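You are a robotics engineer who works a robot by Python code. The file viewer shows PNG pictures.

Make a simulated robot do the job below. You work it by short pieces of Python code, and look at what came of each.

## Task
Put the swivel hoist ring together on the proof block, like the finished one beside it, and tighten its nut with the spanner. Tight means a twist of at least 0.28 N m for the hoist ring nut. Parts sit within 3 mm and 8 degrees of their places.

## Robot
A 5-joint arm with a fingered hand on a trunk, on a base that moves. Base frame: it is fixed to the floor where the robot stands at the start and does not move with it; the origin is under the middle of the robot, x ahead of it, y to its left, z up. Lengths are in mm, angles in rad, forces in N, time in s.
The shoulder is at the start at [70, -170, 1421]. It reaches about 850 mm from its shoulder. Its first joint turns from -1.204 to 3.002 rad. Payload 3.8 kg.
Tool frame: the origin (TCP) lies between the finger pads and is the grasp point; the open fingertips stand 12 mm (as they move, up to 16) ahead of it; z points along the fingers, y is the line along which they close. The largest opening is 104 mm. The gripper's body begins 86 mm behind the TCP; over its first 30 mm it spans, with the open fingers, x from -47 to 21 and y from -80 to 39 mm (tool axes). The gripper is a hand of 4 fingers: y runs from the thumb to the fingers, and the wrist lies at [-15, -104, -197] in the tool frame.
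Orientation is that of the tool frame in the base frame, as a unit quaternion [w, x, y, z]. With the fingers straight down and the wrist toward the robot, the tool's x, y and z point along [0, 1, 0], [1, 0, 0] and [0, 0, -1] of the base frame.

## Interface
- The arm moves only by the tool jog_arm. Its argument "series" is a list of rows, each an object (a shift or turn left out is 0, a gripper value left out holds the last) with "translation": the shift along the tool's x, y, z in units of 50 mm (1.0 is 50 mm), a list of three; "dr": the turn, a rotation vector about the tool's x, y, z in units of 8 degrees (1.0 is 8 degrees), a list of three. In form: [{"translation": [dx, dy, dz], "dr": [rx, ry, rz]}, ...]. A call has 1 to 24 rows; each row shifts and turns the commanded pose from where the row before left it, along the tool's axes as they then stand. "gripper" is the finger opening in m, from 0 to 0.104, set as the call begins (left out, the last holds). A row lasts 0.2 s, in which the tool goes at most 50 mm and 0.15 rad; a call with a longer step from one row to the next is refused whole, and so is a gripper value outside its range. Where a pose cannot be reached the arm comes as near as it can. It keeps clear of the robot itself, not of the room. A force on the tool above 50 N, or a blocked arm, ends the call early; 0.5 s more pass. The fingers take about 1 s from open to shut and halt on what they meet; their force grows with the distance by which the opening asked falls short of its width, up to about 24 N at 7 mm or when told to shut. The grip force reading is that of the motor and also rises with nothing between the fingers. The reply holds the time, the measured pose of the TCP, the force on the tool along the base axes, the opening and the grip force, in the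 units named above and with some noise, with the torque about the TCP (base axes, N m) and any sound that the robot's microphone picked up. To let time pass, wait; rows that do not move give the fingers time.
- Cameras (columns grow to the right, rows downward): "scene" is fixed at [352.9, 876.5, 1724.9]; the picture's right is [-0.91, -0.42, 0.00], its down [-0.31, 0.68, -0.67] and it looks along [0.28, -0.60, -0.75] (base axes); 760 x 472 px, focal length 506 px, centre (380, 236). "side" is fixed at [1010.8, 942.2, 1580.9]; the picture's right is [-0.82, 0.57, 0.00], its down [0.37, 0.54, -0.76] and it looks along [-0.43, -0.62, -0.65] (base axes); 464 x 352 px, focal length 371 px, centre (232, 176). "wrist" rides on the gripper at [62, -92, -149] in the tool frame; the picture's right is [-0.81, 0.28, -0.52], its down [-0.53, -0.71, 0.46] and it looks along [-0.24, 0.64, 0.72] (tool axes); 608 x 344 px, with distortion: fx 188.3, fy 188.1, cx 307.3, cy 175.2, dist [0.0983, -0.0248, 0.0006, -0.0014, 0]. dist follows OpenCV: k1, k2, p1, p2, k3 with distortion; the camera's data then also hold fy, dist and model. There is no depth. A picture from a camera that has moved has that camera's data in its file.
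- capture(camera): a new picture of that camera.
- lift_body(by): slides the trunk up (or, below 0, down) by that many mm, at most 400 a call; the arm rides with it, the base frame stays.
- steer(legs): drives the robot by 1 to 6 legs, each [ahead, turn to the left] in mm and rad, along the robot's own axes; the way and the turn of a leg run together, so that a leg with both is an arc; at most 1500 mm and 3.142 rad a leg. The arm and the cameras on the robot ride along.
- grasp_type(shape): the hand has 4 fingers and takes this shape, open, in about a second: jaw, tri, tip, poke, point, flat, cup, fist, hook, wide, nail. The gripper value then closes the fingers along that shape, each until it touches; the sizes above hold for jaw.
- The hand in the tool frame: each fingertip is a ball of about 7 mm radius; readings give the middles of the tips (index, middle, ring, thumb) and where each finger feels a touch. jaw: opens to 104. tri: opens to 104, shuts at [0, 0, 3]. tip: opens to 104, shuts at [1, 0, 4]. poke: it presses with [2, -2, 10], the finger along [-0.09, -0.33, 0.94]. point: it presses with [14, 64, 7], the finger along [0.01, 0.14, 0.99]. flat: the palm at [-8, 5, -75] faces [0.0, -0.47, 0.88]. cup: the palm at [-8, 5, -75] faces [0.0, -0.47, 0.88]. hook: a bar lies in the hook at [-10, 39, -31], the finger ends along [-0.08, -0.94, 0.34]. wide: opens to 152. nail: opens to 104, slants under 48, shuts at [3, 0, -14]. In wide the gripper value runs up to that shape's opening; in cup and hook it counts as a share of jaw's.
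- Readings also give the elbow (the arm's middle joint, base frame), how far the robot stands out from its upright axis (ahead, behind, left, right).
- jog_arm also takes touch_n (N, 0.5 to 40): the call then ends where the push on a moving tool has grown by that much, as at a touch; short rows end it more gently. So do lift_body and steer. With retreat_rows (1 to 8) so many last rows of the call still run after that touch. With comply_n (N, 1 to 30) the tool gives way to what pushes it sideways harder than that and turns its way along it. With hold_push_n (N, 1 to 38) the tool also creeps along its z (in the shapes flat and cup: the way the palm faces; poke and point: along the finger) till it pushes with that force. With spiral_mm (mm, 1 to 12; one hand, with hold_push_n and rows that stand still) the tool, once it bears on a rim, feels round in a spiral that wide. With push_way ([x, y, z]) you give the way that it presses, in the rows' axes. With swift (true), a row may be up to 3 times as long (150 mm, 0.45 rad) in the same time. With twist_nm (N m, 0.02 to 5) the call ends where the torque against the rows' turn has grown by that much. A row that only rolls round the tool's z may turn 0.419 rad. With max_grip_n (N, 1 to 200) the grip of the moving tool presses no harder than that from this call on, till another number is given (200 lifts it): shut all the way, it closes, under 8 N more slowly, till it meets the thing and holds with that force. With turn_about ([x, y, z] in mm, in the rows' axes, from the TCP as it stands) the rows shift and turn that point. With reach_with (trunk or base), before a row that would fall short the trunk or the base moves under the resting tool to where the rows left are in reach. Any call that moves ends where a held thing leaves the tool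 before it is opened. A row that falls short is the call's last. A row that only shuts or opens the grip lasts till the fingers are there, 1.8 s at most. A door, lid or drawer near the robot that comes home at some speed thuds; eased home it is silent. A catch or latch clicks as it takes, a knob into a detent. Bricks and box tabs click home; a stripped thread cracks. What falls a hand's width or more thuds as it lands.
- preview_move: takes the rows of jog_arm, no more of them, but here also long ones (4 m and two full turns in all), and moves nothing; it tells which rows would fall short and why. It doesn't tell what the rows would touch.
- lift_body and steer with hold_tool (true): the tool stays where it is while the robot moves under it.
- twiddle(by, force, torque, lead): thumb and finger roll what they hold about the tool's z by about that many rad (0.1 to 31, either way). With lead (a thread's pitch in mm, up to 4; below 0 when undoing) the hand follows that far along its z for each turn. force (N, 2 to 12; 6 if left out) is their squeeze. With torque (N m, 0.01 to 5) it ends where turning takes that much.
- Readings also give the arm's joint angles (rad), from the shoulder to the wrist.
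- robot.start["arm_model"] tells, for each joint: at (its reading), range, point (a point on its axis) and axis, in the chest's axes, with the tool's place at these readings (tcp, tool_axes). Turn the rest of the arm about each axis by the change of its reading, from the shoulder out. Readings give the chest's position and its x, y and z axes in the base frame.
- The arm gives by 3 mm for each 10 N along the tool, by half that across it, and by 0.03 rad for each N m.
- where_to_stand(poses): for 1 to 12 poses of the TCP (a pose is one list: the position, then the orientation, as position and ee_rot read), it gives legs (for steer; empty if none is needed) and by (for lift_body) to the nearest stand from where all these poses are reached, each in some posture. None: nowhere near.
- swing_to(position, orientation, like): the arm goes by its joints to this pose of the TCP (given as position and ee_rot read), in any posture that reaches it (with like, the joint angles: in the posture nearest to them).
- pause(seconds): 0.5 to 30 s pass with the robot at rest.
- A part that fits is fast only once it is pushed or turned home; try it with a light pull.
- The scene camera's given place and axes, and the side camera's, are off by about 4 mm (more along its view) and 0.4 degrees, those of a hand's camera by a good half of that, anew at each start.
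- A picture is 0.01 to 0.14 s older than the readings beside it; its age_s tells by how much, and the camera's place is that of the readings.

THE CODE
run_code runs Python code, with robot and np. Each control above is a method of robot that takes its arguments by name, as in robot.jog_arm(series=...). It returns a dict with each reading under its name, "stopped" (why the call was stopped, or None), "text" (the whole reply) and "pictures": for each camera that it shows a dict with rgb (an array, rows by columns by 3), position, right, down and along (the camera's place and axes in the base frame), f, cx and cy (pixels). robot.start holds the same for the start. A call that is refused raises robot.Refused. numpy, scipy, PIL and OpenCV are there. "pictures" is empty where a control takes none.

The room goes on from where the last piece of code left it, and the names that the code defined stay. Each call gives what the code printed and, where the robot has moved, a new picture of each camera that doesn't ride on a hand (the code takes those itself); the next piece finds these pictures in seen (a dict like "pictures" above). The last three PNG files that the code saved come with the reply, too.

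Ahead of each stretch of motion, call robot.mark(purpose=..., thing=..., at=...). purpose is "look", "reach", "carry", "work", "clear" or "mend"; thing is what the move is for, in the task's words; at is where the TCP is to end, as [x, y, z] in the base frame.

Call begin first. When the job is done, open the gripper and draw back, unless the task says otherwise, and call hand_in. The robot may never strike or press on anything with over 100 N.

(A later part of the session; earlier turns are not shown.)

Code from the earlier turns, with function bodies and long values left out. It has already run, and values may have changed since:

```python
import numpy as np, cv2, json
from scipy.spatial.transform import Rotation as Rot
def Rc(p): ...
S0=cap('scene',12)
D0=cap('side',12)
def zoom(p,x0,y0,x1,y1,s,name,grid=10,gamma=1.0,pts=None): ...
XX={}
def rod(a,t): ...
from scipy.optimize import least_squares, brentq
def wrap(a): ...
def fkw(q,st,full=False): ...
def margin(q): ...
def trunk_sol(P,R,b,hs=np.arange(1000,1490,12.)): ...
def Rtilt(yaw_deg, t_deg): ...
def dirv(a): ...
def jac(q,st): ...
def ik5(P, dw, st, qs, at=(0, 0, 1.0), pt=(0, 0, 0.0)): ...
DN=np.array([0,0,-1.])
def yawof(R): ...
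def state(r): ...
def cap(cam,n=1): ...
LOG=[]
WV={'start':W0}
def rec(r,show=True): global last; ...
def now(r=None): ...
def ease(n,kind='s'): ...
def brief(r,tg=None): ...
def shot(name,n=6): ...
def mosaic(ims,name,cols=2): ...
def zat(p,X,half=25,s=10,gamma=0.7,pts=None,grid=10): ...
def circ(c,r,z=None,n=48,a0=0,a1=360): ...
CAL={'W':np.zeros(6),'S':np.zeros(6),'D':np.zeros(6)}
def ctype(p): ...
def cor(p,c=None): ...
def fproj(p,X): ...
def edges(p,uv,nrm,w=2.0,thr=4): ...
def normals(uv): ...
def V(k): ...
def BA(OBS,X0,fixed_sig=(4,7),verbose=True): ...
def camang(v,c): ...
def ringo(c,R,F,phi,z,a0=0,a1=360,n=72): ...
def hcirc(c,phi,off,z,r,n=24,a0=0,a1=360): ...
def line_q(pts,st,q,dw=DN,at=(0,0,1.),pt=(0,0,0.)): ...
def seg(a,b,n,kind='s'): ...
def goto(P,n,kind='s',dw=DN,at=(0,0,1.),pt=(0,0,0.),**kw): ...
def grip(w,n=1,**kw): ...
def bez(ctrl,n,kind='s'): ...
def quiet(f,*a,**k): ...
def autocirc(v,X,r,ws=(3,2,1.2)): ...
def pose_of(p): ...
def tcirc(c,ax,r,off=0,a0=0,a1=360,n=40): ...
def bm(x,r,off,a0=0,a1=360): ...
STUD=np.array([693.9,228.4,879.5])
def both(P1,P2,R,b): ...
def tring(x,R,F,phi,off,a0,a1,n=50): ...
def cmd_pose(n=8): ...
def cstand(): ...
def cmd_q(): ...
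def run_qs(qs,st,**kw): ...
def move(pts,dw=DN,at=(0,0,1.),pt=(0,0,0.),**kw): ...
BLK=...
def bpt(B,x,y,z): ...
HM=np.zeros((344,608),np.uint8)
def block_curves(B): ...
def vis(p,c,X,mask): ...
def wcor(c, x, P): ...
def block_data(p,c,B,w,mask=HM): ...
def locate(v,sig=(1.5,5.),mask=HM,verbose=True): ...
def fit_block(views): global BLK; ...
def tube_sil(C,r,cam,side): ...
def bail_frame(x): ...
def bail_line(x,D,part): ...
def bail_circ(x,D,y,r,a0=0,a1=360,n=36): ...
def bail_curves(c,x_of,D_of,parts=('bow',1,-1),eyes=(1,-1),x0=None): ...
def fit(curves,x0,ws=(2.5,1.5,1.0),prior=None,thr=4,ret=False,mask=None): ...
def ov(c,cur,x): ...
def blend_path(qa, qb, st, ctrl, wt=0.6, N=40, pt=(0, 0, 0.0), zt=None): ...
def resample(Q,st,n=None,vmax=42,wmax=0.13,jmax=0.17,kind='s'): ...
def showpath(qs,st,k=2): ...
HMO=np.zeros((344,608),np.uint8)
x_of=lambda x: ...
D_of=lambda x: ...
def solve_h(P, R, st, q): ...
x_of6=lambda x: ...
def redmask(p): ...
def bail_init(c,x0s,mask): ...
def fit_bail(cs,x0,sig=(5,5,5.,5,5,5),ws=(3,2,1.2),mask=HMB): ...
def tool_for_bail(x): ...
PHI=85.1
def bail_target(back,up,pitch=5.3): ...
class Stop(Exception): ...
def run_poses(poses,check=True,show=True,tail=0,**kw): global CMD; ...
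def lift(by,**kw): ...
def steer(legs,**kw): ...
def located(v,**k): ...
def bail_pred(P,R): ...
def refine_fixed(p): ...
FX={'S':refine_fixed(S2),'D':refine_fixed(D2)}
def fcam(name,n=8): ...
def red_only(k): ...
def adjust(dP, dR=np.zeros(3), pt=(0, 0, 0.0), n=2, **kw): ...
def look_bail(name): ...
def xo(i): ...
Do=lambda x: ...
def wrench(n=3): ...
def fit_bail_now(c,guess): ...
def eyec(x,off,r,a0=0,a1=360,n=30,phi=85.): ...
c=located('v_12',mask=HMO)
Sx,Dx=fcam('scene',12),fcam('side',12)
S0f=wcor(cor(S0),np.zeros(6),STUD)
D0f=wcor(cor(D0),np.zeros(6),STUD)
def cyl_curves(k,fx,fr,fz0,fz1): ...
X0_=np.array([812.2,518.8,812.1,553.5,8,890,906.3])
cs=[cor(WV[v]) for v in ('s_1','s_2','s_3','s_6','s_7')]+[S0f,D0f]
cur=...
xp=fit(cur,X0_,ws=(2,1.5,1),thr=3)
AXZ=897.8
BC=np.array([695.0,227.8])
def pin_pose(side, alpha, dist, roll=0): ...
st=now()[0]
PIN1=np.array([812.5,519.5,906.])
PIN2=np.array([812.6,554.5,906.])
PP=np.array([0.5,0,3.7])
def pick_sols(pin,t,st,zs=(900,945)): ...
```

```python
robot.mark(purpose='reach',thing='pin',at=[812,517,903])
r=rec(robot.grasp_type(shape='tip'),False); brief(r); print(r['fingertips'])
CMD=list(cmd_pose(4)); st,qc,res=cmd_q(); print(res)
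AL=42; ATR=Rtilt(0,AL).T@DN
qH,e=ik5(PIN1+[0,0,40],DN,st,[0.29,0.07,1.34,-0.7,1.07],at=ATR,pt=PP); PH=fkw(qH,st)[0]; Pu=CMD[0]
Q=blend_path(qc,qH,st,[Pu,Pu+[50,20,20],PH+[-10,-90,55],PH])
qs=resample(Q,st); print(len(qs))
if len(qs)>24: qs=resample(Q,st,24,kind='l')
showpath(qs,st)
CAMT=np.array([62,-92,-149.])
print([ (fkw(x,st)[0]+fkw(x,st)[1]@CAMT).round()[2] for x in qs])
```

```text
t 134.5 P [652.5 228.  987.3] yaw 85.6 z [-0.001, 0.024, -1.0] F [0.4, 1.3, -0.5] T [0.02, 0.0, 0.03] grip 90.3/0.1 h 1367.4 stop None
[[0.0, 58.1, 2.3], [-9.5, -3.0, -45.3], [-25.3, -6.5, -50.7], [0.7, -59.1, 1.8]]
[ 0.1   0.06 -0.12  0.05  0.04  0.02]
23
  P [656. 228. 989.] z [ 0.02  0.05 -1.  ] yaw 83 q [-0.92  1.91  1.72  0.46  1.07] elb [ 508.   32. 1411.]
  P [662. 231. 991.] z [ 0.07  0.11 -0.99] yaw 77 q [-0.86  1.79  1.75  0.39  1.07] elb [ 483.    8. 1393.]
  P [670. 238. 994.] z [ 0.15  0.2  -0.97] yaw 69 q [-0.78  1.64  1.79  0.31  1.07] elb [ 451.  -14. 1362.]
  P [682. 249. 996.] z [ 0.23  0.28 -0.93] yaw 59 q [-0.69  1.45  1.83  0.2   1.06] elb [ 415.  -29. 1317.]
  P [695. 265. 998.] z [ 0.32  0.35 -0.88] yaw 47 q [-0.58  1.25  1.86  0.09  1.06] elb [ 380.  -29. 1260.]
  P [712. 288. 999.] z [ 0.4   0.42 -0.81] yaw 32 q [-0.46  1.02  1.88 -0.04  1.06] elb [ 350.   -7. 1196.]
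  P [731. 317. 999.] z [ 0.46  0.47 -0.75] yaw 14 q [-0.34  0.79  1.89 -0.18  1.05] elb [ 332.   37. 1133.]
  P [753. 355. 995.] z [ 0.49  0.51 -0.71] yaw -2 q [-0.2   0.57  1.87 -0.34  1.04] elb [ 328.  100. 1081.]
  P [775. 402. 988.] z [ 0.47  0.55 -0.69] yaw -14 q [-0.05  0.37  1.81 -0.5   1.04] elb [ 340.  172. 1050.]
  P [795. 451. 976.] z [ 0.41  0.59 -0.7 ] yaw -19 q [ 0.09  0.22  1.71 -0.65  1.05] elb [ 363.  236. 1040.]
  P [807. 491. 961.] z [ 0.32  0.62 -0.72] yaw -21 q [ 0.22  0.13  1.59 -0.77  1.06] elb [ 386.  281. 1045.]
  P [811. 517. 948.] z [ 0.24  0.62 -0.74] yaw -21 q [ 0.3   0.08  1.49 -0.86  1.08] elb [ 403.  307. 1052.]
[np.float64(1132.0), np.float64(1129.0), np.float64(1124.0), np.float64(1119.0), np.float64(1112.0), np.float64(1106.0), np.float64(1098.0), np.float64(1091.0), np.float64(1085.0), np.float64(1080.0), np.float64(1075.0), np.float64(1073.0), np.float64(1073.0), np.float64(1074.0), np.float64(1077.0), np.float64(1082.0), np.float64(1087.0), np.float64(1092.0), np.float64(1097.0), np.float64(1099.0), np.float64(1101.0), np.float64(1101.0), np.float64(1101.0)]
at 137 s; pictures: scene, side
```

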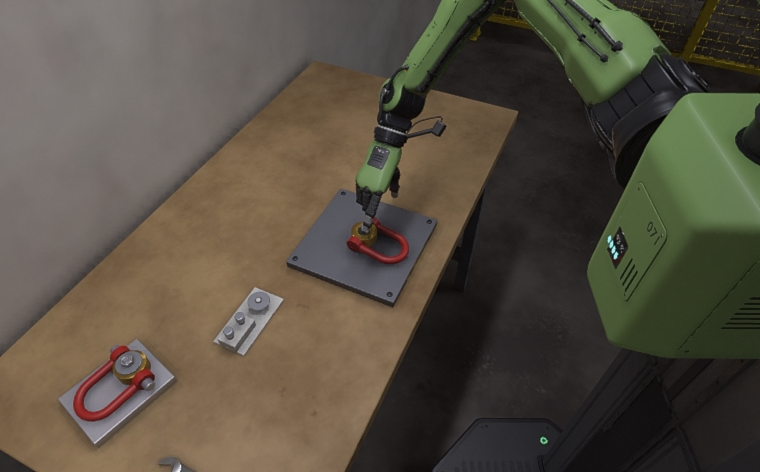

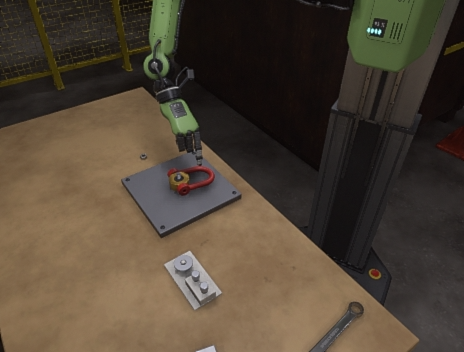

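```python
r=run_qs(qs,st,gripper=0.030); print(r['fingertips'],r['joint angles'])
p=shot('p_1',8); c=cor(p); Sx,Dx=fcam('scene',8),fcam('side',8)
zoom(c,0,0,608,344,2,'a.png',grid=50,gamma=0.7)
P_,R_=pose_of(p)
mk=np.array([P_+R_@np.array(v) for v in last['fingertips']])
mosaic([zat(k,P_+[0,-25,-5],half=50,s=6,pts=fproj(k,mk)) for k in (Sx,Dx)],'b.png')
zoom(c,230,140,370,280,7,'c.png',gamma=0.7,pts=fproj(c,np.vstack([circ(PIN1,8),circ(PIN2,8),circ(PIN1,8,890),mk])))
```

```text
t 145.0 P [808.8 517.  943.9] yaw -21.2 z [0.245, 0.623, -0.743] F [-0.4, -0.4, 0.2] T [0.0, 0.03, 0.01] grip 26.9/0.1 h 1366.0 stop None err [-2.66  0.15 -4.52] [-0.001, -0.004, 0.003]
   > joints allow a turn about the tool's z of: [0.0, 0.0]
[[-0.4, 21.4, 3.9], [-8.9, -3.4, -46.9], [-25.2, -6.8, -56.0], [0.5, -23.5, 1.9]] [0.286, 0.079, 0.0, 1.496, 0.0, -0.845, 1.073]
at 145 s; pictures: scene, side, a.png, b.png, c.png
```

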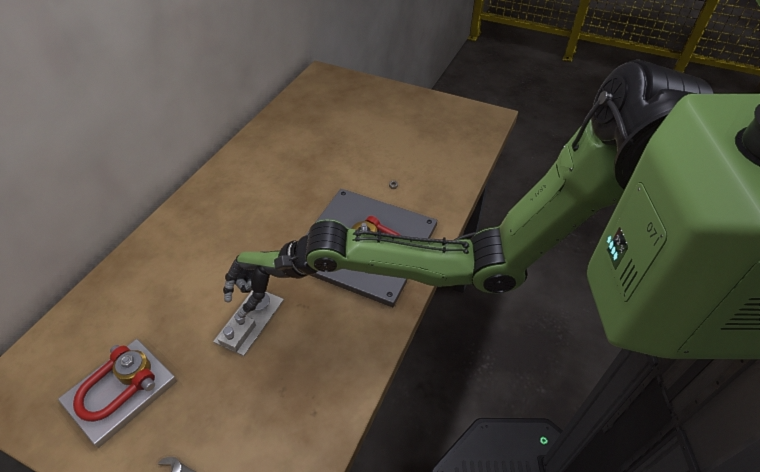

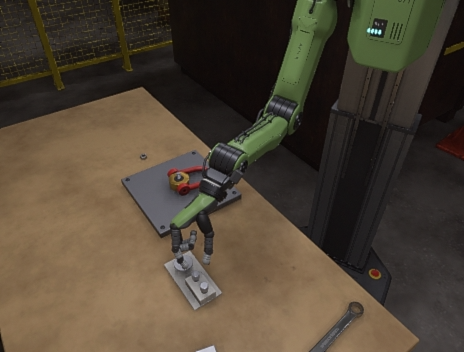

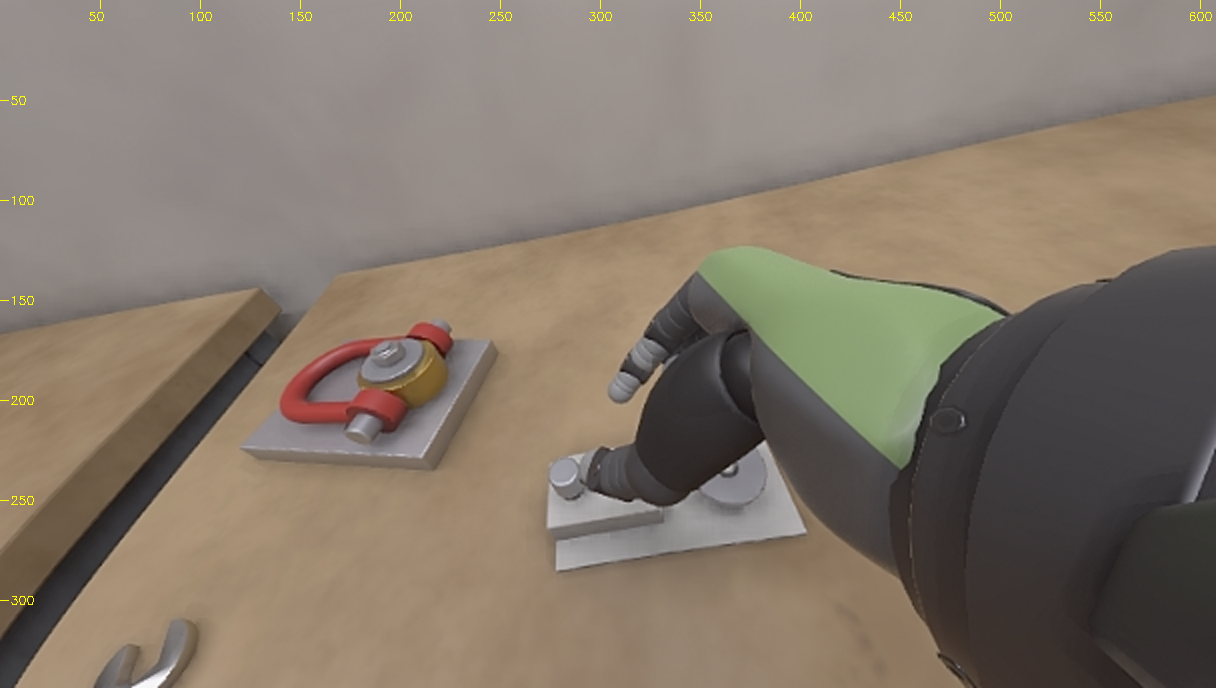

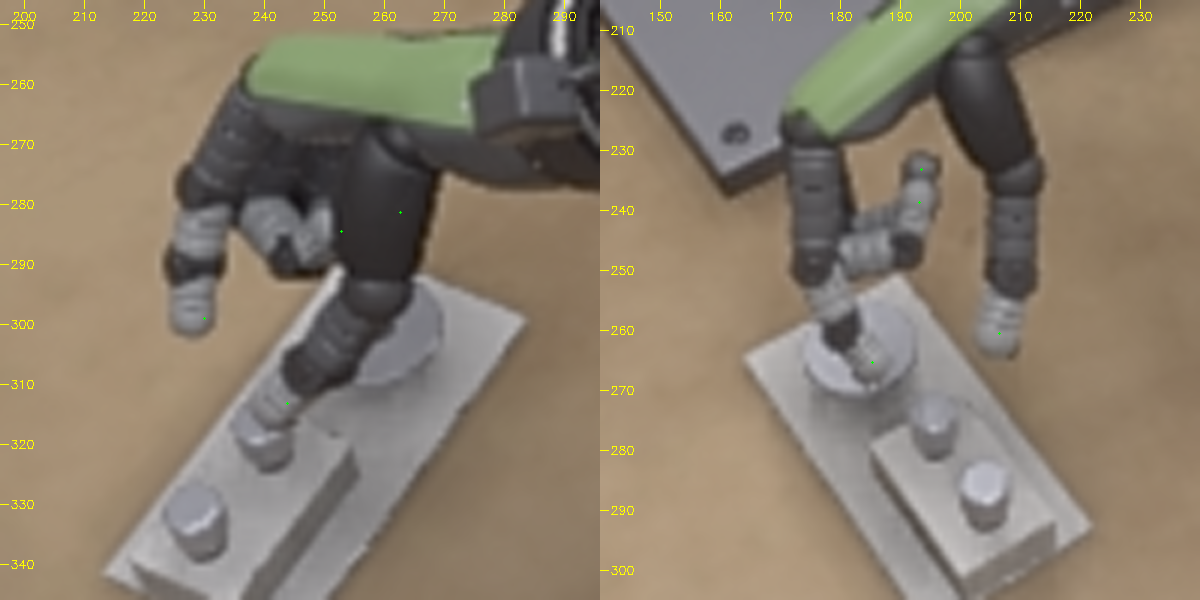

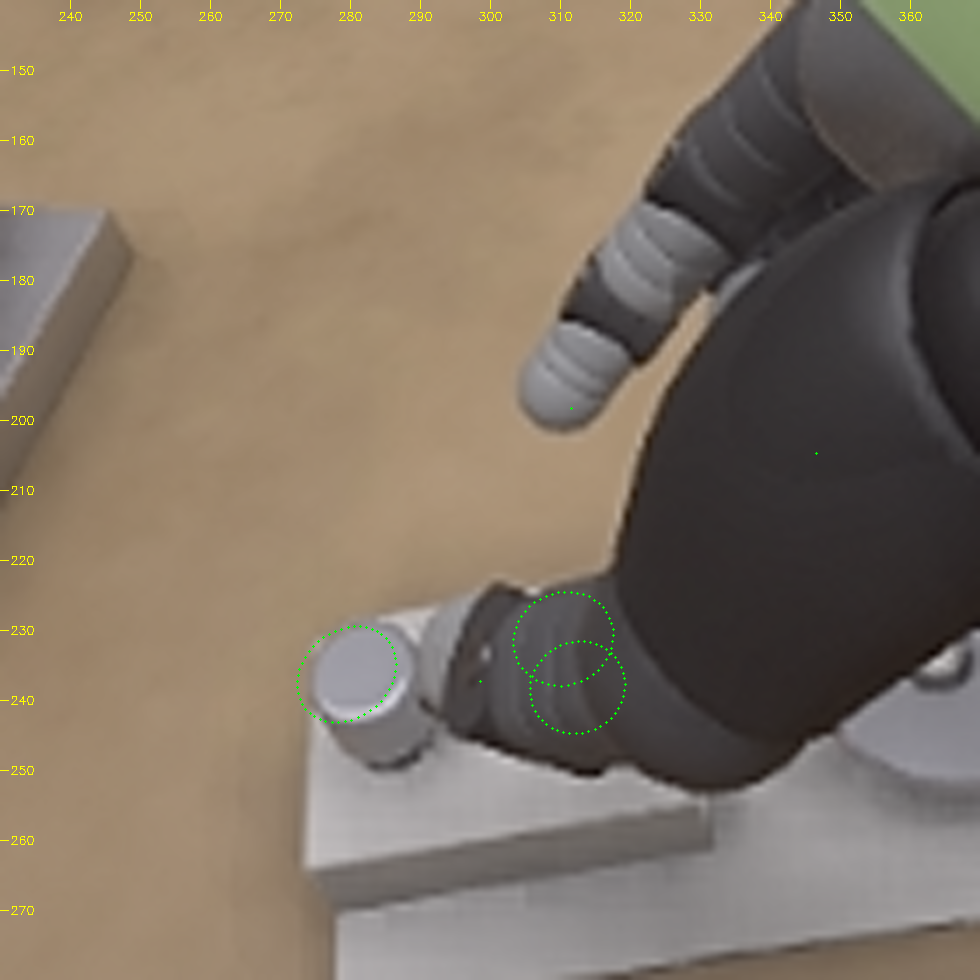

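```python
DZ=2.5
CAL['W'][:3]+=DZ*np.array([-0.52,0.46,0.72])
BLK['z']-=DZ; BLK['zs']-=DZ
for k in FX: FX[k][2]-=DZ
AXZ=895.3; ZT=907.3; ZB=883.3; PIN1[2]-=DZ; PIN2[2]-=DZ
def fit_vpin(c,pin,mask=None,prior_z=0.3):
    global X0_
    X0_=np.r_[pin,8.]
    cur=[(c,lambda x:circ(x,x[3],x[2],n=40))]+cyl_curves(c,lambda x:x[:2],lambda x:x[3],lambda x:x[2]-15.5,lambda x:x[2])[1:]
    x=fit(cur,X0_,ws=(3,2,1.2),prior=lambda x:np.r_[(x[2]-pin[2])/prior_z,(x[3]-8)/0.5],mask=mask,thr=3); return x,cur
c=cor(WV['p_1']); x2,cur=fit_vpin(c,PIN2)
PP=np.array([0.3,-0.5,3.2])
err=np.array(last['position'])-CMD[0]; off=x2[:3]-PIN2; print('err',err,'off',off)
tg=PIN1+off+[0,0,10]
st,qc,_=cmd_q(); P0=CMD[0]+CMD[1]@PP
r=move(seg(P0,tg-0.4*err,4),at=ATR,pt=PP); print(r['fingertips'])
p=shot('p_2',8); c=cor(p); P_,R_=pose_of(p)
x2,cur2=fit_vpin(c,PIN2)
zoom(c,260,160,350,260,10,'c.png',gamma=0.7,pts=np.vstack([ov(c,cur2,x2),fproj(c,np.vstack([circ(PIN1+off,8),P_+R_@PP]))]))
print('pinch',P_+R_@PP)
```

```text
fit [812.99 553.51 903.5    7.92] n 64 med 0.17
err [-2.66  0.15 -4.52] off [ 0.39 -0.99  0.  ]
t 146.3 P [813.3 514.9 914.6] yaw -21.2 z [0.246, 0.624, -0.741] F [-0.4, 0.1, -0.6] T [-0.02, -0.02, -0.02] grip 26.9/0.0 h 1366.0 stop None err [-0.26 -1.16 -2.88] [0.0, -0.006, 0.004]
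   > joints allow a turn about the tool's z of: [0.0, 0.0]
[[-0.4, 21.4, 3.9], [-8.9, -3.4, -46.9], [-25.2, -6.8, -56.0], [0.5, -23.5, 1.9]]
fit [814.52 553.65 903.5    8.46] n 64 med 0.24
pinch [813.7  517.29 912.43]
at 146 s; pictures: scene, side, c.png
```

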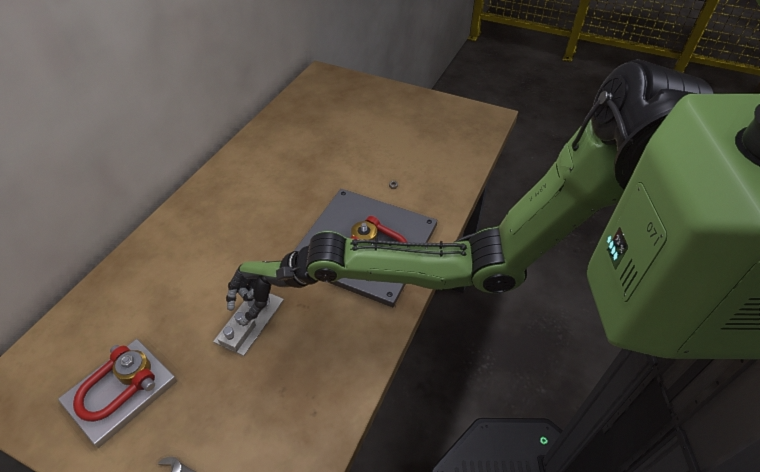

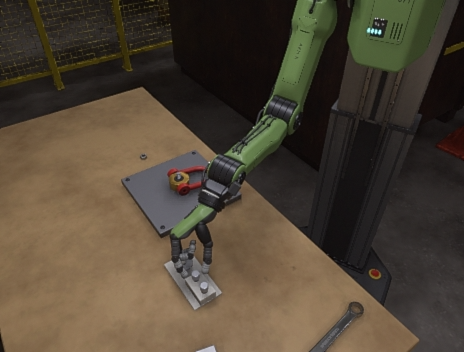

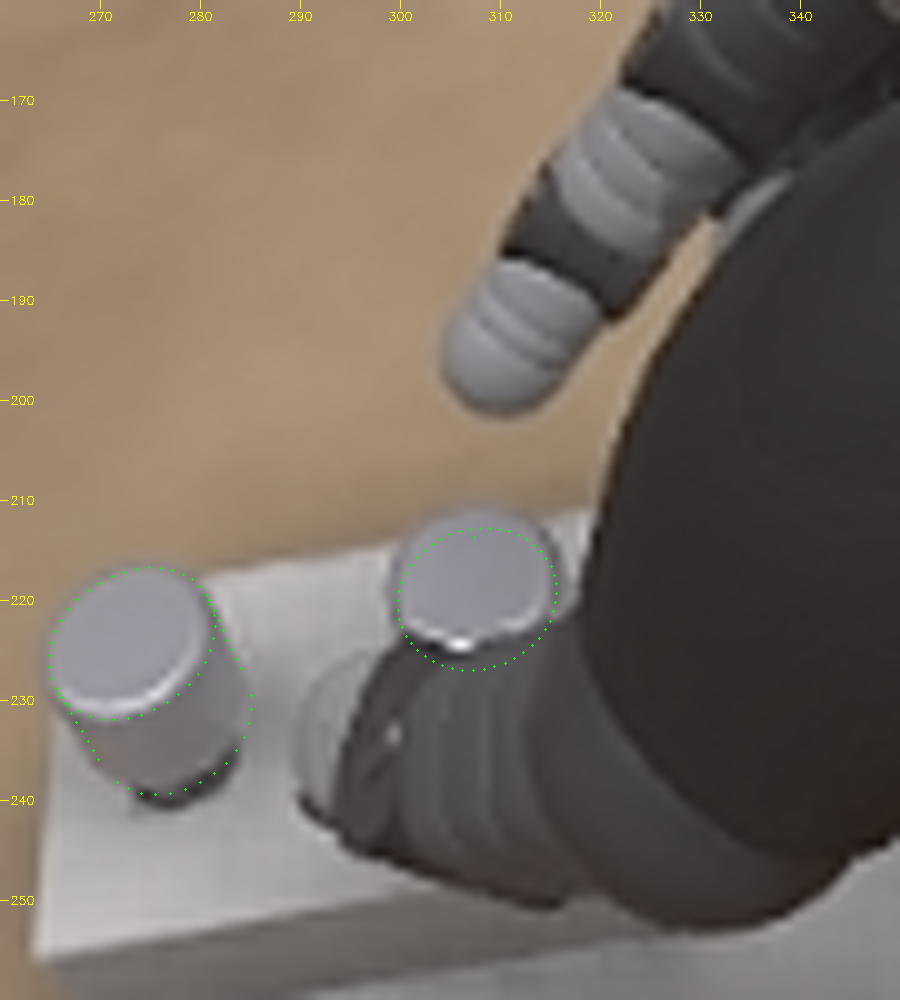

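```python
x1=fit([(c,lambda x:circ([x[0],x[1],903.5],x[2],a0=-110,a1=110))],[814.5,518.6,8.3],ws=(2,1.2),thr=3)
P0=CMD[0]+CMD[1]@PP; d=np.array([x1[0]-0.4,x1[1],898.3])-(P_+R_@PP); print(d)
r=move(seg(P0,P0+d,3),at=ATR,pt=PP)
p=shot('p_3',8); c=cor(p); P_,R_=pose_of(p)
x2,cur2=fit_vpin(c,PIN2+[1.5,-1,0]); x1,cur1=fit_vpin(c,np.r_[x1[:2],903.5])
zoom(c,260,160,350,260,10,'c.png',gamma=0.7,pts=np.vstack([ov(c,cur2,x2),ov(c,cur1,x1),fproj(c,P_+R_@PP)]))
print('pinch',P_+R_@PP,'pin in tool',R_.T@(np.r_[x1[:2],898.3]-P_)-PP)
```

```text
fit [813.73 518.48   9.22] n 42 med 0.21
[ -0.38   1.19 -14.13]
t 147.3 P [812.8 519.2 902. ] yaw -21.0 z [0.243, 0.625, -0.742] F [0.2, -0.3, 0.1] T [-0.02, -0.04, -0.02] grip 26.9/0.1 h 1366.0 stop None err [-0.4   1.95 -1.36] [0.0, -0.004, 0.0]
   > joints allow a turn about the tool's z of: [0.0, 0.0]
fit [813.28 553.45 903.5    8.06] n 68 med 0.17
fit [813.64 518.64 903.5    8.04] n 55 med 0.16
pinch [813.19 521.59 899.82] pin in tool [-2.95  1.47 -0.6 ]
at 147 s; pictures: scene, side, c.png
```

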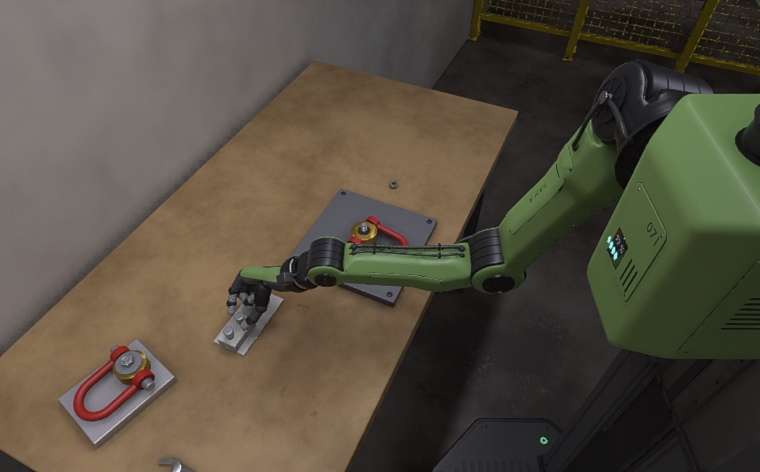

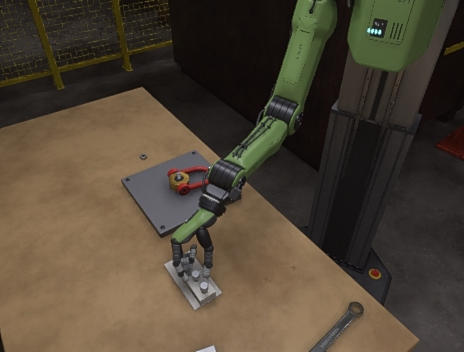

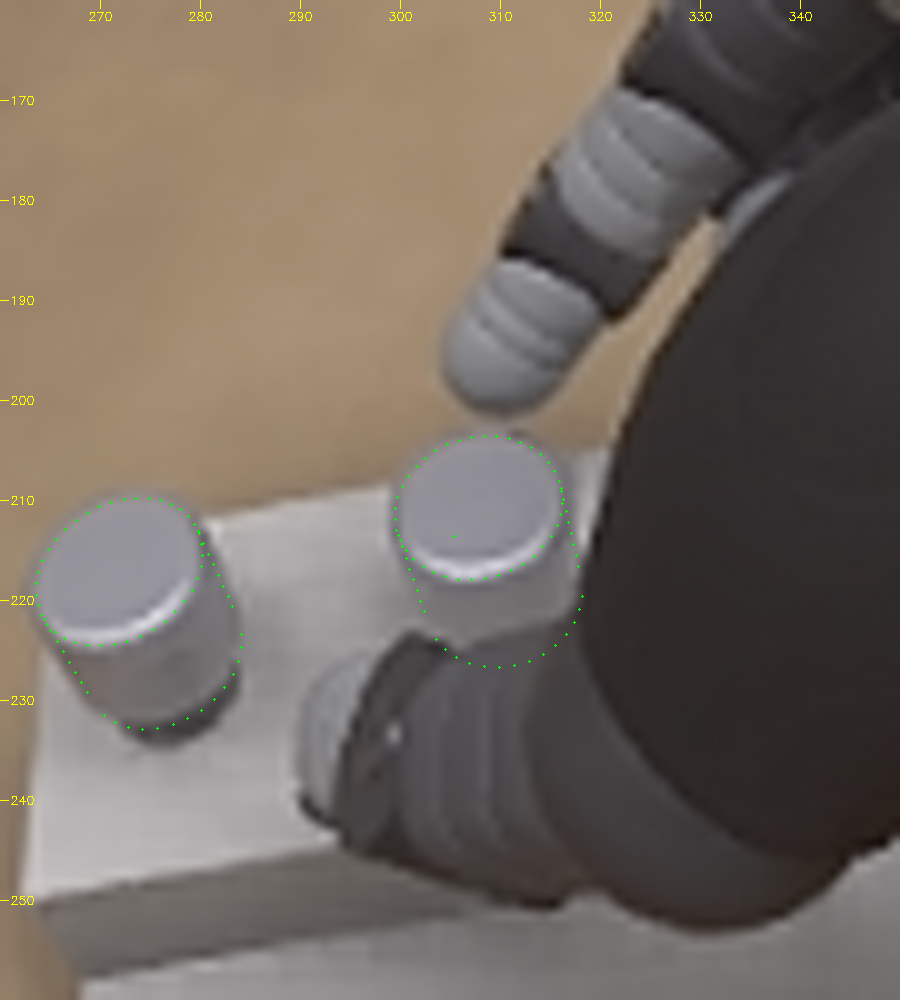

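```python
np.set_printoptions(precision=3,suppress=True,linewidth=170)
def jerr():
    st=state(last)[0]; q=state(last)[1]
    s=least_squares(lambda x:np.r_[fkw(x,st)[0]-CMD[0],300*Rot.from_matrix(fkw(x,st)[1]@CMD[1].T).as_rotvec()],q)
    print('meas',q,'cmd',s.x,'err mrad',(q-s.x)*1000,'res',s.fun,'chest',last['chest position'],'fk-read',fkw(q,st)[0]-last['position'])
for r_ in LOG[-4:]: print(r_['joint angles'],r_['position'],r_['chest position'],r_['chest axes'][2])
jerr(); print(cmd_pose(8)[0],CMD[0])
r=rec(robot.pause(seconds=1.0),False); brief(r,CMD); jerr()
```

```text
[-0.949, 1.948, 0.0, 1.714, 0.0, 0.48, 1.068] [652.5, 228.0, 987.3] [143.7, 404.3, 1367.4] [0.0001, -0.0002, 1.0]
[0.286, 0.079, 0.0, 1.496, 0.0, -0.845, 1.073] [808.8, 517.0, 943.9] [142.7, 404.4, 1366.0] [0.0001, -0.0001, 1.0]
[0.286, 0.079, 0.0, 1.389, 0.0, -0.738, 1.073] [813.3, 514.9, 914.6] [142.7, 404.3, 1366.0] [0.0001, -0.0001, 1.0]
[0.291, 0.072, 0.0, 1.337, 0.0, -0.689, 1.068] [812.8, 519.2, 902.0] [142.7, 404.4, 1366.0] [0.0001, -0.0001, 1.0]
meas [ 0.291  0.072  1.337 -0.689  1.068] cmd [ 0.293  0.077  1.344 -0.704  1.071] err mrad [-1.696 -4.535 -6.79  14.917 -3.313] res [-0.112  0.253 -0.02  -0.369 -0.206 -0.56 ] chest [142.7, 404.4, 1366.0] fk-read [-0.705  0.824 -0.299]
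[813.341 518.088 901.028] [813.2   517.254 903.358]
t 148.3 P [812.8 518.8 901.8] yaw -21.0 z [0.242, 0.626, -0.741] F [-0.4, 0.1, -0.3] T [0.01, 0.0, -0.01] grip 26.9/0.0 h 1366.0 stop None err [-0.4    1.546 -1.558] [0.002, -0.003, 0.001]
   > mean force: [-0.06, 0.14, 0.06]
meas [ 0.29   0.073  1.337 -0.691  1.07 ] cmd [ 0.293  0.077  1.344 -0.704  1.071] err mrad [-2.696 -3.535 -6.79  12.917 -1.313] res [-0.112  0.253 -0.02  -0.369 -0.206 -0.56 ] chest [142.7, 404.4, 1366.0] fk-read [-1.07   0.372 -0.968]
at 148 s; pictures: scene, side
```

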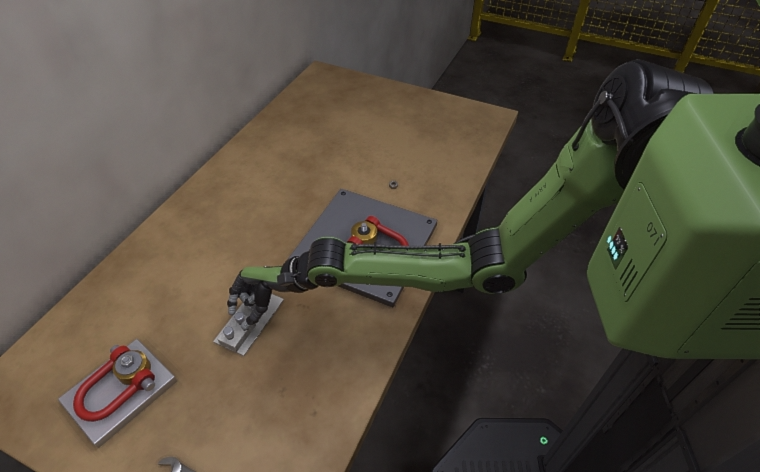

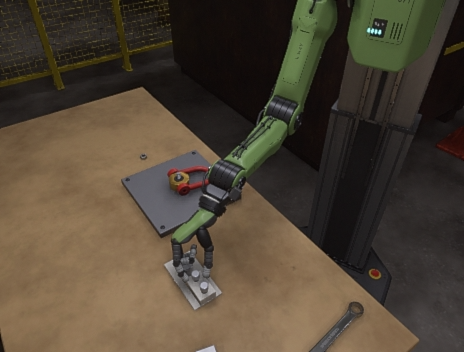

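```python
np.set_printoptions(precision=2,suppress=True,linewidth=170)
CMD=list(cmd_pose(8))
P0=CMD[0]+CMD[1]@PP
r=move([P0+[0.5,-1.6,-0.8]],at=ATR,pt=PP,tail=1)
p=shot('p_4',8); c=cor(p); P_,R_=pose_of(p)
x2,cur2=fit_vpin(c,x2[:3]); x1,cur1=fit_vpin(c,x1[:3])
zoom(c,260,160,350,260,10,'c.png',gamma=0.7,pts=np.vstack([ov(c,cur2,x2),ov(c,cur1,x1),fproj(c,P_+R_@PP)]))
print('pinch',P_+R_@PP,'pin - pinch',x1[:3]-(P_+R_@PP),'in tool',R_.T@(np.r_[x1[:2],(P_+R_@PP)[2]]-P_)-PP)
```

```text
t 148.7 P [813.  516.9 900.9] yaw -21.1 z [0.245, 0.626, -0.741] F [-0.5, -0.2, 0.2] T [-0.02, -0.04, -0.01] grip 26.9/0.0 h 1366.0 stop None err [-0.83  0.41  0.67] [0.002, -0.005, 0.002]
   > joints allow a turn about the tool's z of: [0.0, 0.0]
fit [815.23 554.27 903.5    8.19] n 67 med 0.21
fit [815.63 518.97 903.5    8.16] n 60 med 0.24
pinch [813.4  519.29 898.73] pin - pinch [ 2.23 -0.32  4.77] in tool [0.37 2.2  0.35]
at 149 s; pictures: scene, side, c.png
```

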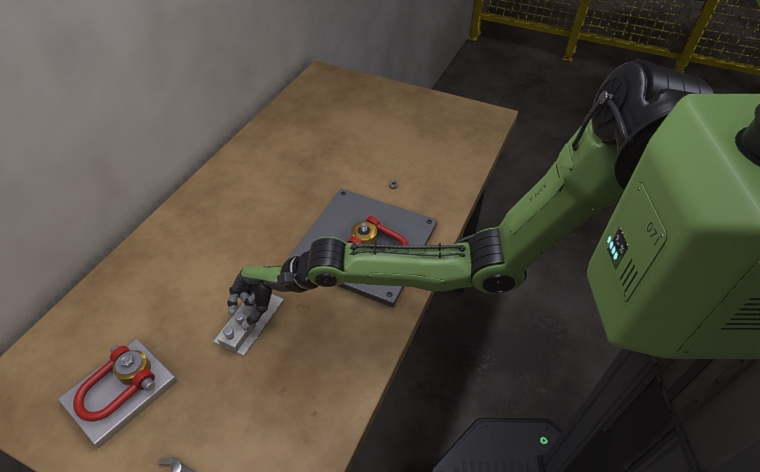

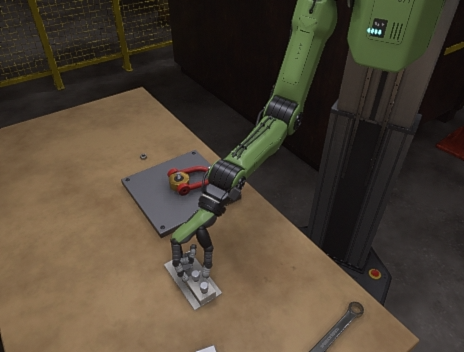

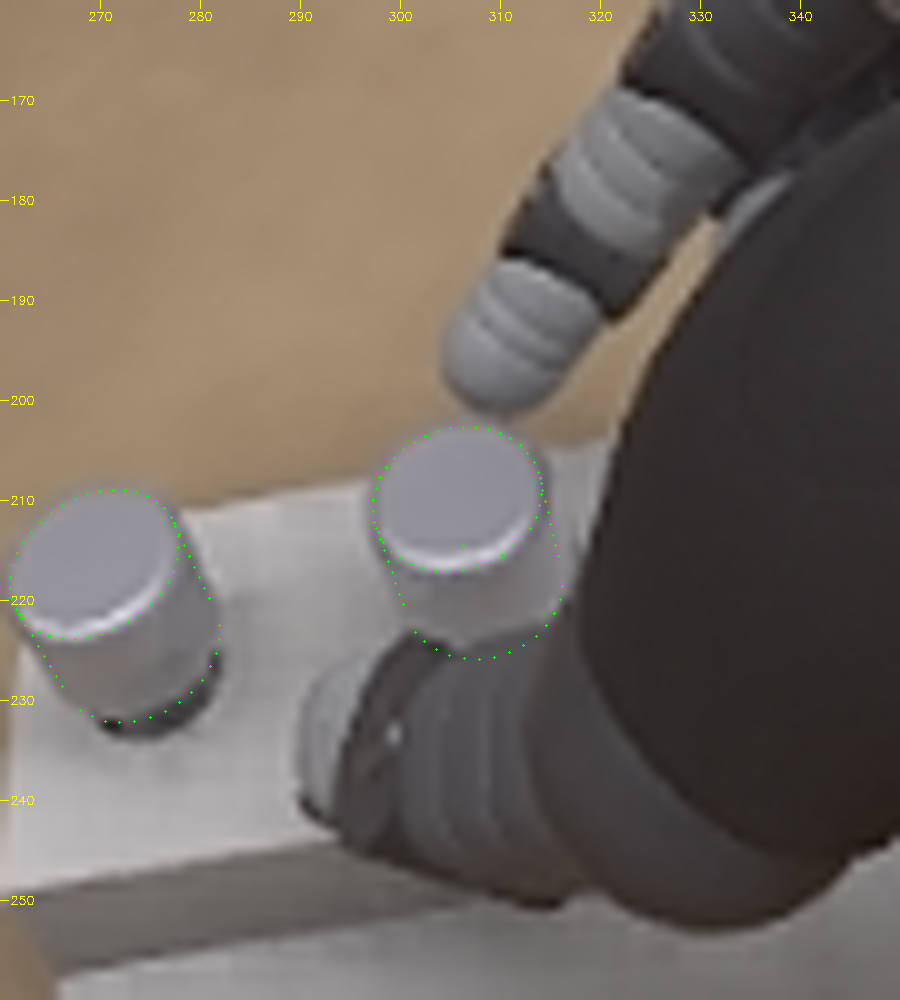

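```python
for k,p_ in WV.items():
    if 'rd' in p_:
        P,R=pose_of(p_); print(k,R.T@(p_['position']-P),(R.T@p_['along']*1000).round(0),(R.T@p_['right']*1000).round(0),p_['sd'],p_['age_s'])
```

```text
b_hi [  62.14  -92.8  -150.03] [-242.  645.  725.] [-810.  276. -517.] [0. 0. 0.] 0.109
b_1 [  60.63  -91.18 -150.42] [-241.  644.  726.] [-810.  278. -515.] [0. 0. 0.] 0.127
b_2 [  61.    -92.56 -148.57] [-242.  645.  725.] [-810.  276. -517.] [0. 0. 0.] 0.135
b_3 [  61.45  -92.31 -148.59] [-245.  644.  725.] [-809.  277. -519.] [0. 0. 0.] 0.108
s_1 [  60.04  -94.13 -149.7 ] [-242.  646.  724.] [-810.  276. -517.] [0. 0. 0.] 0.117
s_2 [  61.05  -92.12 -149.6 ] [-242.  646.  724.] [-810.  277. -518.] [0. 0. 0.] 0.11
s_3 [  60.4   -91.51 -150.5 ] [-242.  644.  726.] [-810.  278. -516.] [0. 0. 0.] 0.131
g_1 [  61.12  -91.99 -149.88] [-246.  644.  724.] [-810.  273. -518.] [0. 0. 0.] 0.122
g_2 [  62.08  -92.92 -150.6 ] [-241.  643.  727.] [-811.  277. -514.] [0. 0. 0.] 0.126
g_3 [  62.22  -93.26 -150.47] [-242.  644.  725.] [-811.  275. -516.] [0. 0. 0.] 0.131
s_4 [  61.38  -93.28 -148.7 ] [-244.  643.  726.] [-810.  276. -517.] [0. 0. 0.] 0.14
s_5 [  61.06  -92.77 -150.5 ] [-244.  646.  723.] [-809.  275. -519.] [0. 0. 0.] 0.127
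s_6 [  61.29  -92.18 -150.5 ] [-243.  646.  723.] [-809.  276. -519.] [0. 0. 0.] 0.134
s_7 [  59.86  -91.66 -148.51] [-244.  643.  726.] [-811.  276. -517.] [0.   0.   0.04] 0.124
u_1 [  59.58  -90.6  -150.01] [-243.  643.  726.] [-812.  275. -515.] [0. 0. 0.] 0.132
u_2 [  60.57  -92.56 -149.11] [-245.  643.  726.] [-810.  275. -518.] [0.04 0.   0.04] 0.116
u_3 [  60.7   -92.24 -149.59] [-245.  643.  726.] [-810.  276. -518.] [0. 0. 0.] 0.121
u_4 [  61.55  -91.81 -148.29] [-243.  645.  725.] [-809.  277. -518.] [0. 0. 0.] 0.124
u_5 [  61.55  -91.81 -148.29] [-243.  645.  725.] [-809.  277. -518.] [0. 0. 0.] 0.124
v_1 [  61.91  -93.02 -148.7 ] [-242.  643.  726.] [-812.  276. -515.] [0. 0. 0.] 0.115
u_6 [  62.17  -92.39 -149.1 ] [-245.  645.  723.] [-812.  271. -517.] [0. 0. 0.] 0.121
u_7 [  61.15  -93.5  -150.65] [-243.  644.  726.] [-811.  275. -516.] [0.   0.04 0.05] 0.117
u_8 [  60.52  -92.69 -150.46] [-243.  645.  725.] [-811.  275. -516.] [0.4  0.22 0.24] 0.132
u_9 [  60.43  -92.56 -150.11] [-244.  645.  724.] [-810.  275. -517.] [0. 0. 0.] 0.136
u_10 [  59.69  -93.37 -150.  ] [-242.  645.  725.] [-811.  275. -515.] [0. 0. 0.] 0.13
v_2 [  59.49  -93.93 -148.72] [-243.  645.  725.] [-811.  274. -516.] [0. 0. 0.] 0.111
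v_3 [  59.3   -92.76 -149.62] [-243.  645.  725.] [-810.  276. -517.] [0. 0. 0.] 0.136
v_4 [  62.05  -92.7  -148.48] [-242.  646.  724.] [-810.  275. -517.] [0. 0. 0.] 0.119
v_5 [  62.04  -90.94 -149.1 ] [-247.  644.  725.] [-808.  276. -520.] [0. 0. 0.] 0.123
v_6 [  61.4   -92.08 -148.03] [-247.  645.  724.] [-810.  272. -519.] [0. 0. 0.] 0.14
v_7 [  60.34  -92.18 -150.43] [-244.  644.  726.] [-810.  276. -517.] [0. 0. 0.] 0.115
v_8 [  60.93  -92.79 -149.08] [-243.  645.  724.] [-811.  274. -517.] [0. 0. 0.] 0.133
v_9 [  61.39  -92.96 -148.58] [-245.  645.  724.] [-810.  274. -519.] [0. 0. 0.] 0.131
v_10 [  61.55  -92.35 -150.  ] [-245.  645.  724.] [-809.  275. -519.] [0. 0. 0.] 0.135
v_11 [  61.55  -92.35 -150.  ] [-245.  645.  724.] [-809.  275. -519.] [0. 0. 0.] 0.135
v_12 [  61.52  -92.46 -149.98] [-245.  644.  725.] [-811.  275. -517.] [0. 0. 0.] 0.134
p_1 [  62.28  -91.14 -148.59] [-241.  646.  724.] [-811.  276. -516.] [0. 0. 0.] 0.108
p_2 [  63.44  -91.93 -149.23] [-245.  642.  726.] [-811.  275. -517.] [0. 0. 0.] 0.128
p_3 [  60.73  -91.15 -149.21] [-241.  644.  726.] [-812.  276. -514.] [0. 0. 0.] 0.131
p_4 [  62.29  -91.05 -149.21] [-243.  644.  725.] [-810.  276. -516.] [0. 0. 0.] 0.118
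at 149 s; pictures: none, as the robot has not moved
```

```python
ms=[];Rs=[]
for k,p_ in WV.items():
    if 'rd' in p_:
        P,R=pose_of(p_); ms.append(R.T@(p_['position']-P)); Rs.append(R.T@Rc(p_).T)
MT=np.mean(ms,0); U_,_,Vt_=np.linalg.svd(np.mean(Rs,0)); MR=U_@Vt_; print(MT,np.std(ms,0))
def tcp_cam(p_):
    P,R=pose_of(p_); o=dict(p_); o['position']=P+R@MT; o['right'],o['down'],o['along']=(R@MR).T; return o
A=[];B_=[]
for v in ('s_1','s_2','s_3','s_4','s_5','s_6','s_7'):
    c_=locate(v,sig=(3,10),verbose=False,mask=HMO if v=='s_7' else HM); P,R=pose_of(WV[v])
    def tcp_from(cam,ref): 
        Rr=np.array([cam['right'],cam['down'],cam['along']]).T@np.array([ref['right'],ref['down'],ref['along']]); return cam['position']+Rr@(P-ref['position'])-P
    a=tcp_from(c_,cor(WV[v])); b=tcp_from(c_,cor(tcp_cam(WV[v]))); A.append(a);B_.append(b); print(v,a,b)
print(np.std(A,0),np.std(B_,0))
for v in ('p_1','p_2','p_3','p_4'):
    print(v,quiet(fit_vpin,cor(tcp_cam(WV[v])),PIN2+[1,-1,0])[0],quiet(fit_vpin,cor(WV[v]),PIN2+[1,-1,0])[0])
```

```text
[  61.15  -92.35 -149.48] [0.89 0.79 0.78]
s_1 [-0.94  0.1  -0.75] [-1.74 -1.35 -0.41]
s_2 [-1.09  0.72 -1.07] [-0.66  1.06 -0.83]
s_3 [-1.48  1.04 -0.17] [-0.56  1.04  0.72]
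s_4 [-1.52  1.09 -0.08] [-2.68  0.5  -1.03]
s_5 [-1.45  1.15 -2.22] [-1.32  0.88 -0.87]
s_6 [-0.71  0.64 -1.45] [-0.24  1.   -0.14]
s_7 [-1.72  0.73  0.73] [-0.69 -0.22 -0.38]
[0.34 0.34 0.91] [0.79 0.84 0.55]
p_1 [810.59 552.28 903.5    7.91] [813.03 553.48 903.5    7.96]
p_2 [813.19 551.58 903.5    8.39] [814.61 554.13 903.5    8.14]
p_3 [812.39 553.55 903.5    8.07] [813.27 553.44 903.5    8.07]
p_4 [813.18 553.44 903.5    8.12] [815.19 553.88 903.5    8.48]
at 149 s; pictures: none, as the robot has not moved
```

```python
r=grip(0.0,n=6)
p=shot('p_5',8); c=cor(tcp_cam(p)); P_,R_=pose_of(p)
x2,cur2=fit_vpin(c,x2[:3]); x1,cur1=fit_vpin(c,x1[:3]-[2,0,0])
zoom(c,260,160,350,260,10,'c.png',gamma=0.7,pts=np.vstack([ov(c,cur2,x2),ov(c,cur1,x1),fproj(c,P_+R_@PP)]))
print('top in tool',R_.T@(x1[:3]-P_))
```

```text
t 150.8 P [813.4 521.6 901.8] yaw -21.1 z [0.239, 0.625, -0.743] F [-0.6, 11.4, 1.2] T [-0.08, -0.01, -0.08] grip 4.9/23.7 h 1365.8 stop None
   > mean force: [-0.01, 5.44, 0.82]
   > touch: [-, -, -, [2.1, -5.6, -2.4]]
   > joints allow a turn about the tool's z of: [0.0, 0.0]
   tips [[6.0, 0.0, 0.6], [-9.3, -3.3, -50.1], [-25.3, -6.3, -56.5], [1.9, -6.6, 2.2]]
fit [813.21 558.22 903.5    8.02] n 55 med 0.18
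fit [813.55 519.14 903.5    7.93] n 42 med 0.3
top in tool [-0.53  1.02 -2.77]
at 151 s; pictures: scene, side, c.png
```

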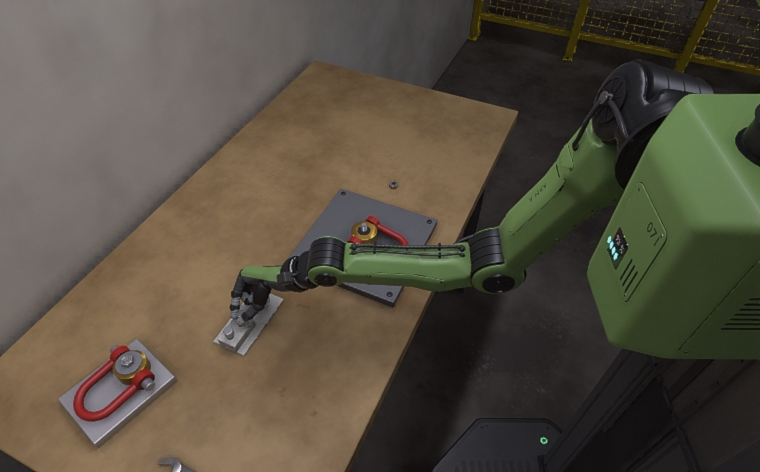

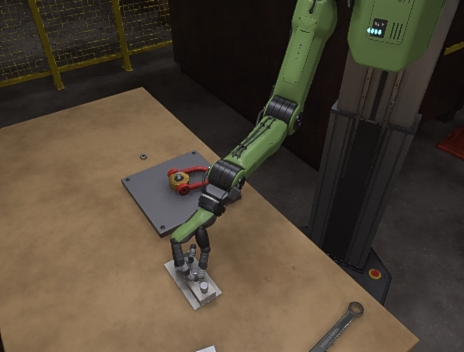

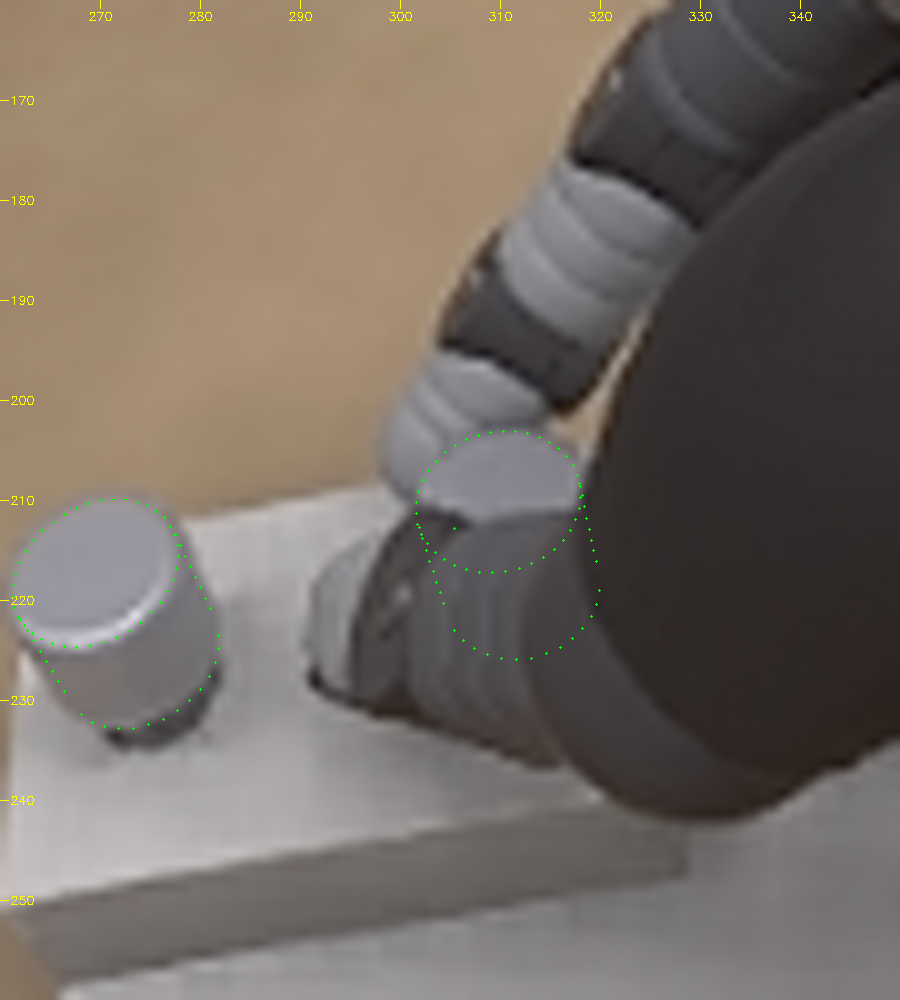

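```python
robot.mark(purpose='mend',thing='pin',at=[813,516,901])
r=grip(0.028,n=3)
p=shot('p_6',8); c=cor(tcp_cam(p)); P_,R_=pose_of(p)
x2,cur2=fit_vpin(c,np.array([813,553,903.5])); x1,cur1=fit_vpin(c,np.array([813.5,518,903.5]))
zoom(c,250,160,350,260,10,'c.png',gamma=0.7,pts=np.vstack([ov(c,cur2,x2),ov(c,cur1,x1),fproj(c,P_+R_@PP)]))
print('top in tool',R_.T@(x1[:3]-P_))
Sx,Dx=fcam('scene',8),fcam('side',8)
mosaic([zat(k,[812,520,890],half=40,s=7,pts=fproj(cor(k0),np.array([XX[n] for n in ('p1','p2','p3','p4')]))) for k,k0 in ((Sx,S0),(Dx,D0))],'b.png')
```

```text
t 153.3 P [812.5 519.5 900.4] yaw -21.0 z [0.241, 0.627, -0.741] F [-0.1, -1.2, -0.4] T [-0.01, -0.01, 0.03] grip 28.8/0.1 h 1366.8 stop None
   > mean force: [0.58, 3.03, 0.67]
   > joints allow a turn about the tool's z of: [0.0, 0.0]
   tips [[0.5, 20.8, 3.8], [-9.0, -3.2, -46.9], [-25.5, -6.4, -56.0], [0.1, -21.8, 2.6]]
fit [811.34 552.99 903.5    8.04] n 69 med 0.13
fit [813.33 515.16 903.5    7.76] n 39 med 0.27
top in tool [-0.7   2.33 -4.82]
at 153 s; pictures: scene, side, c.png, b.png
```

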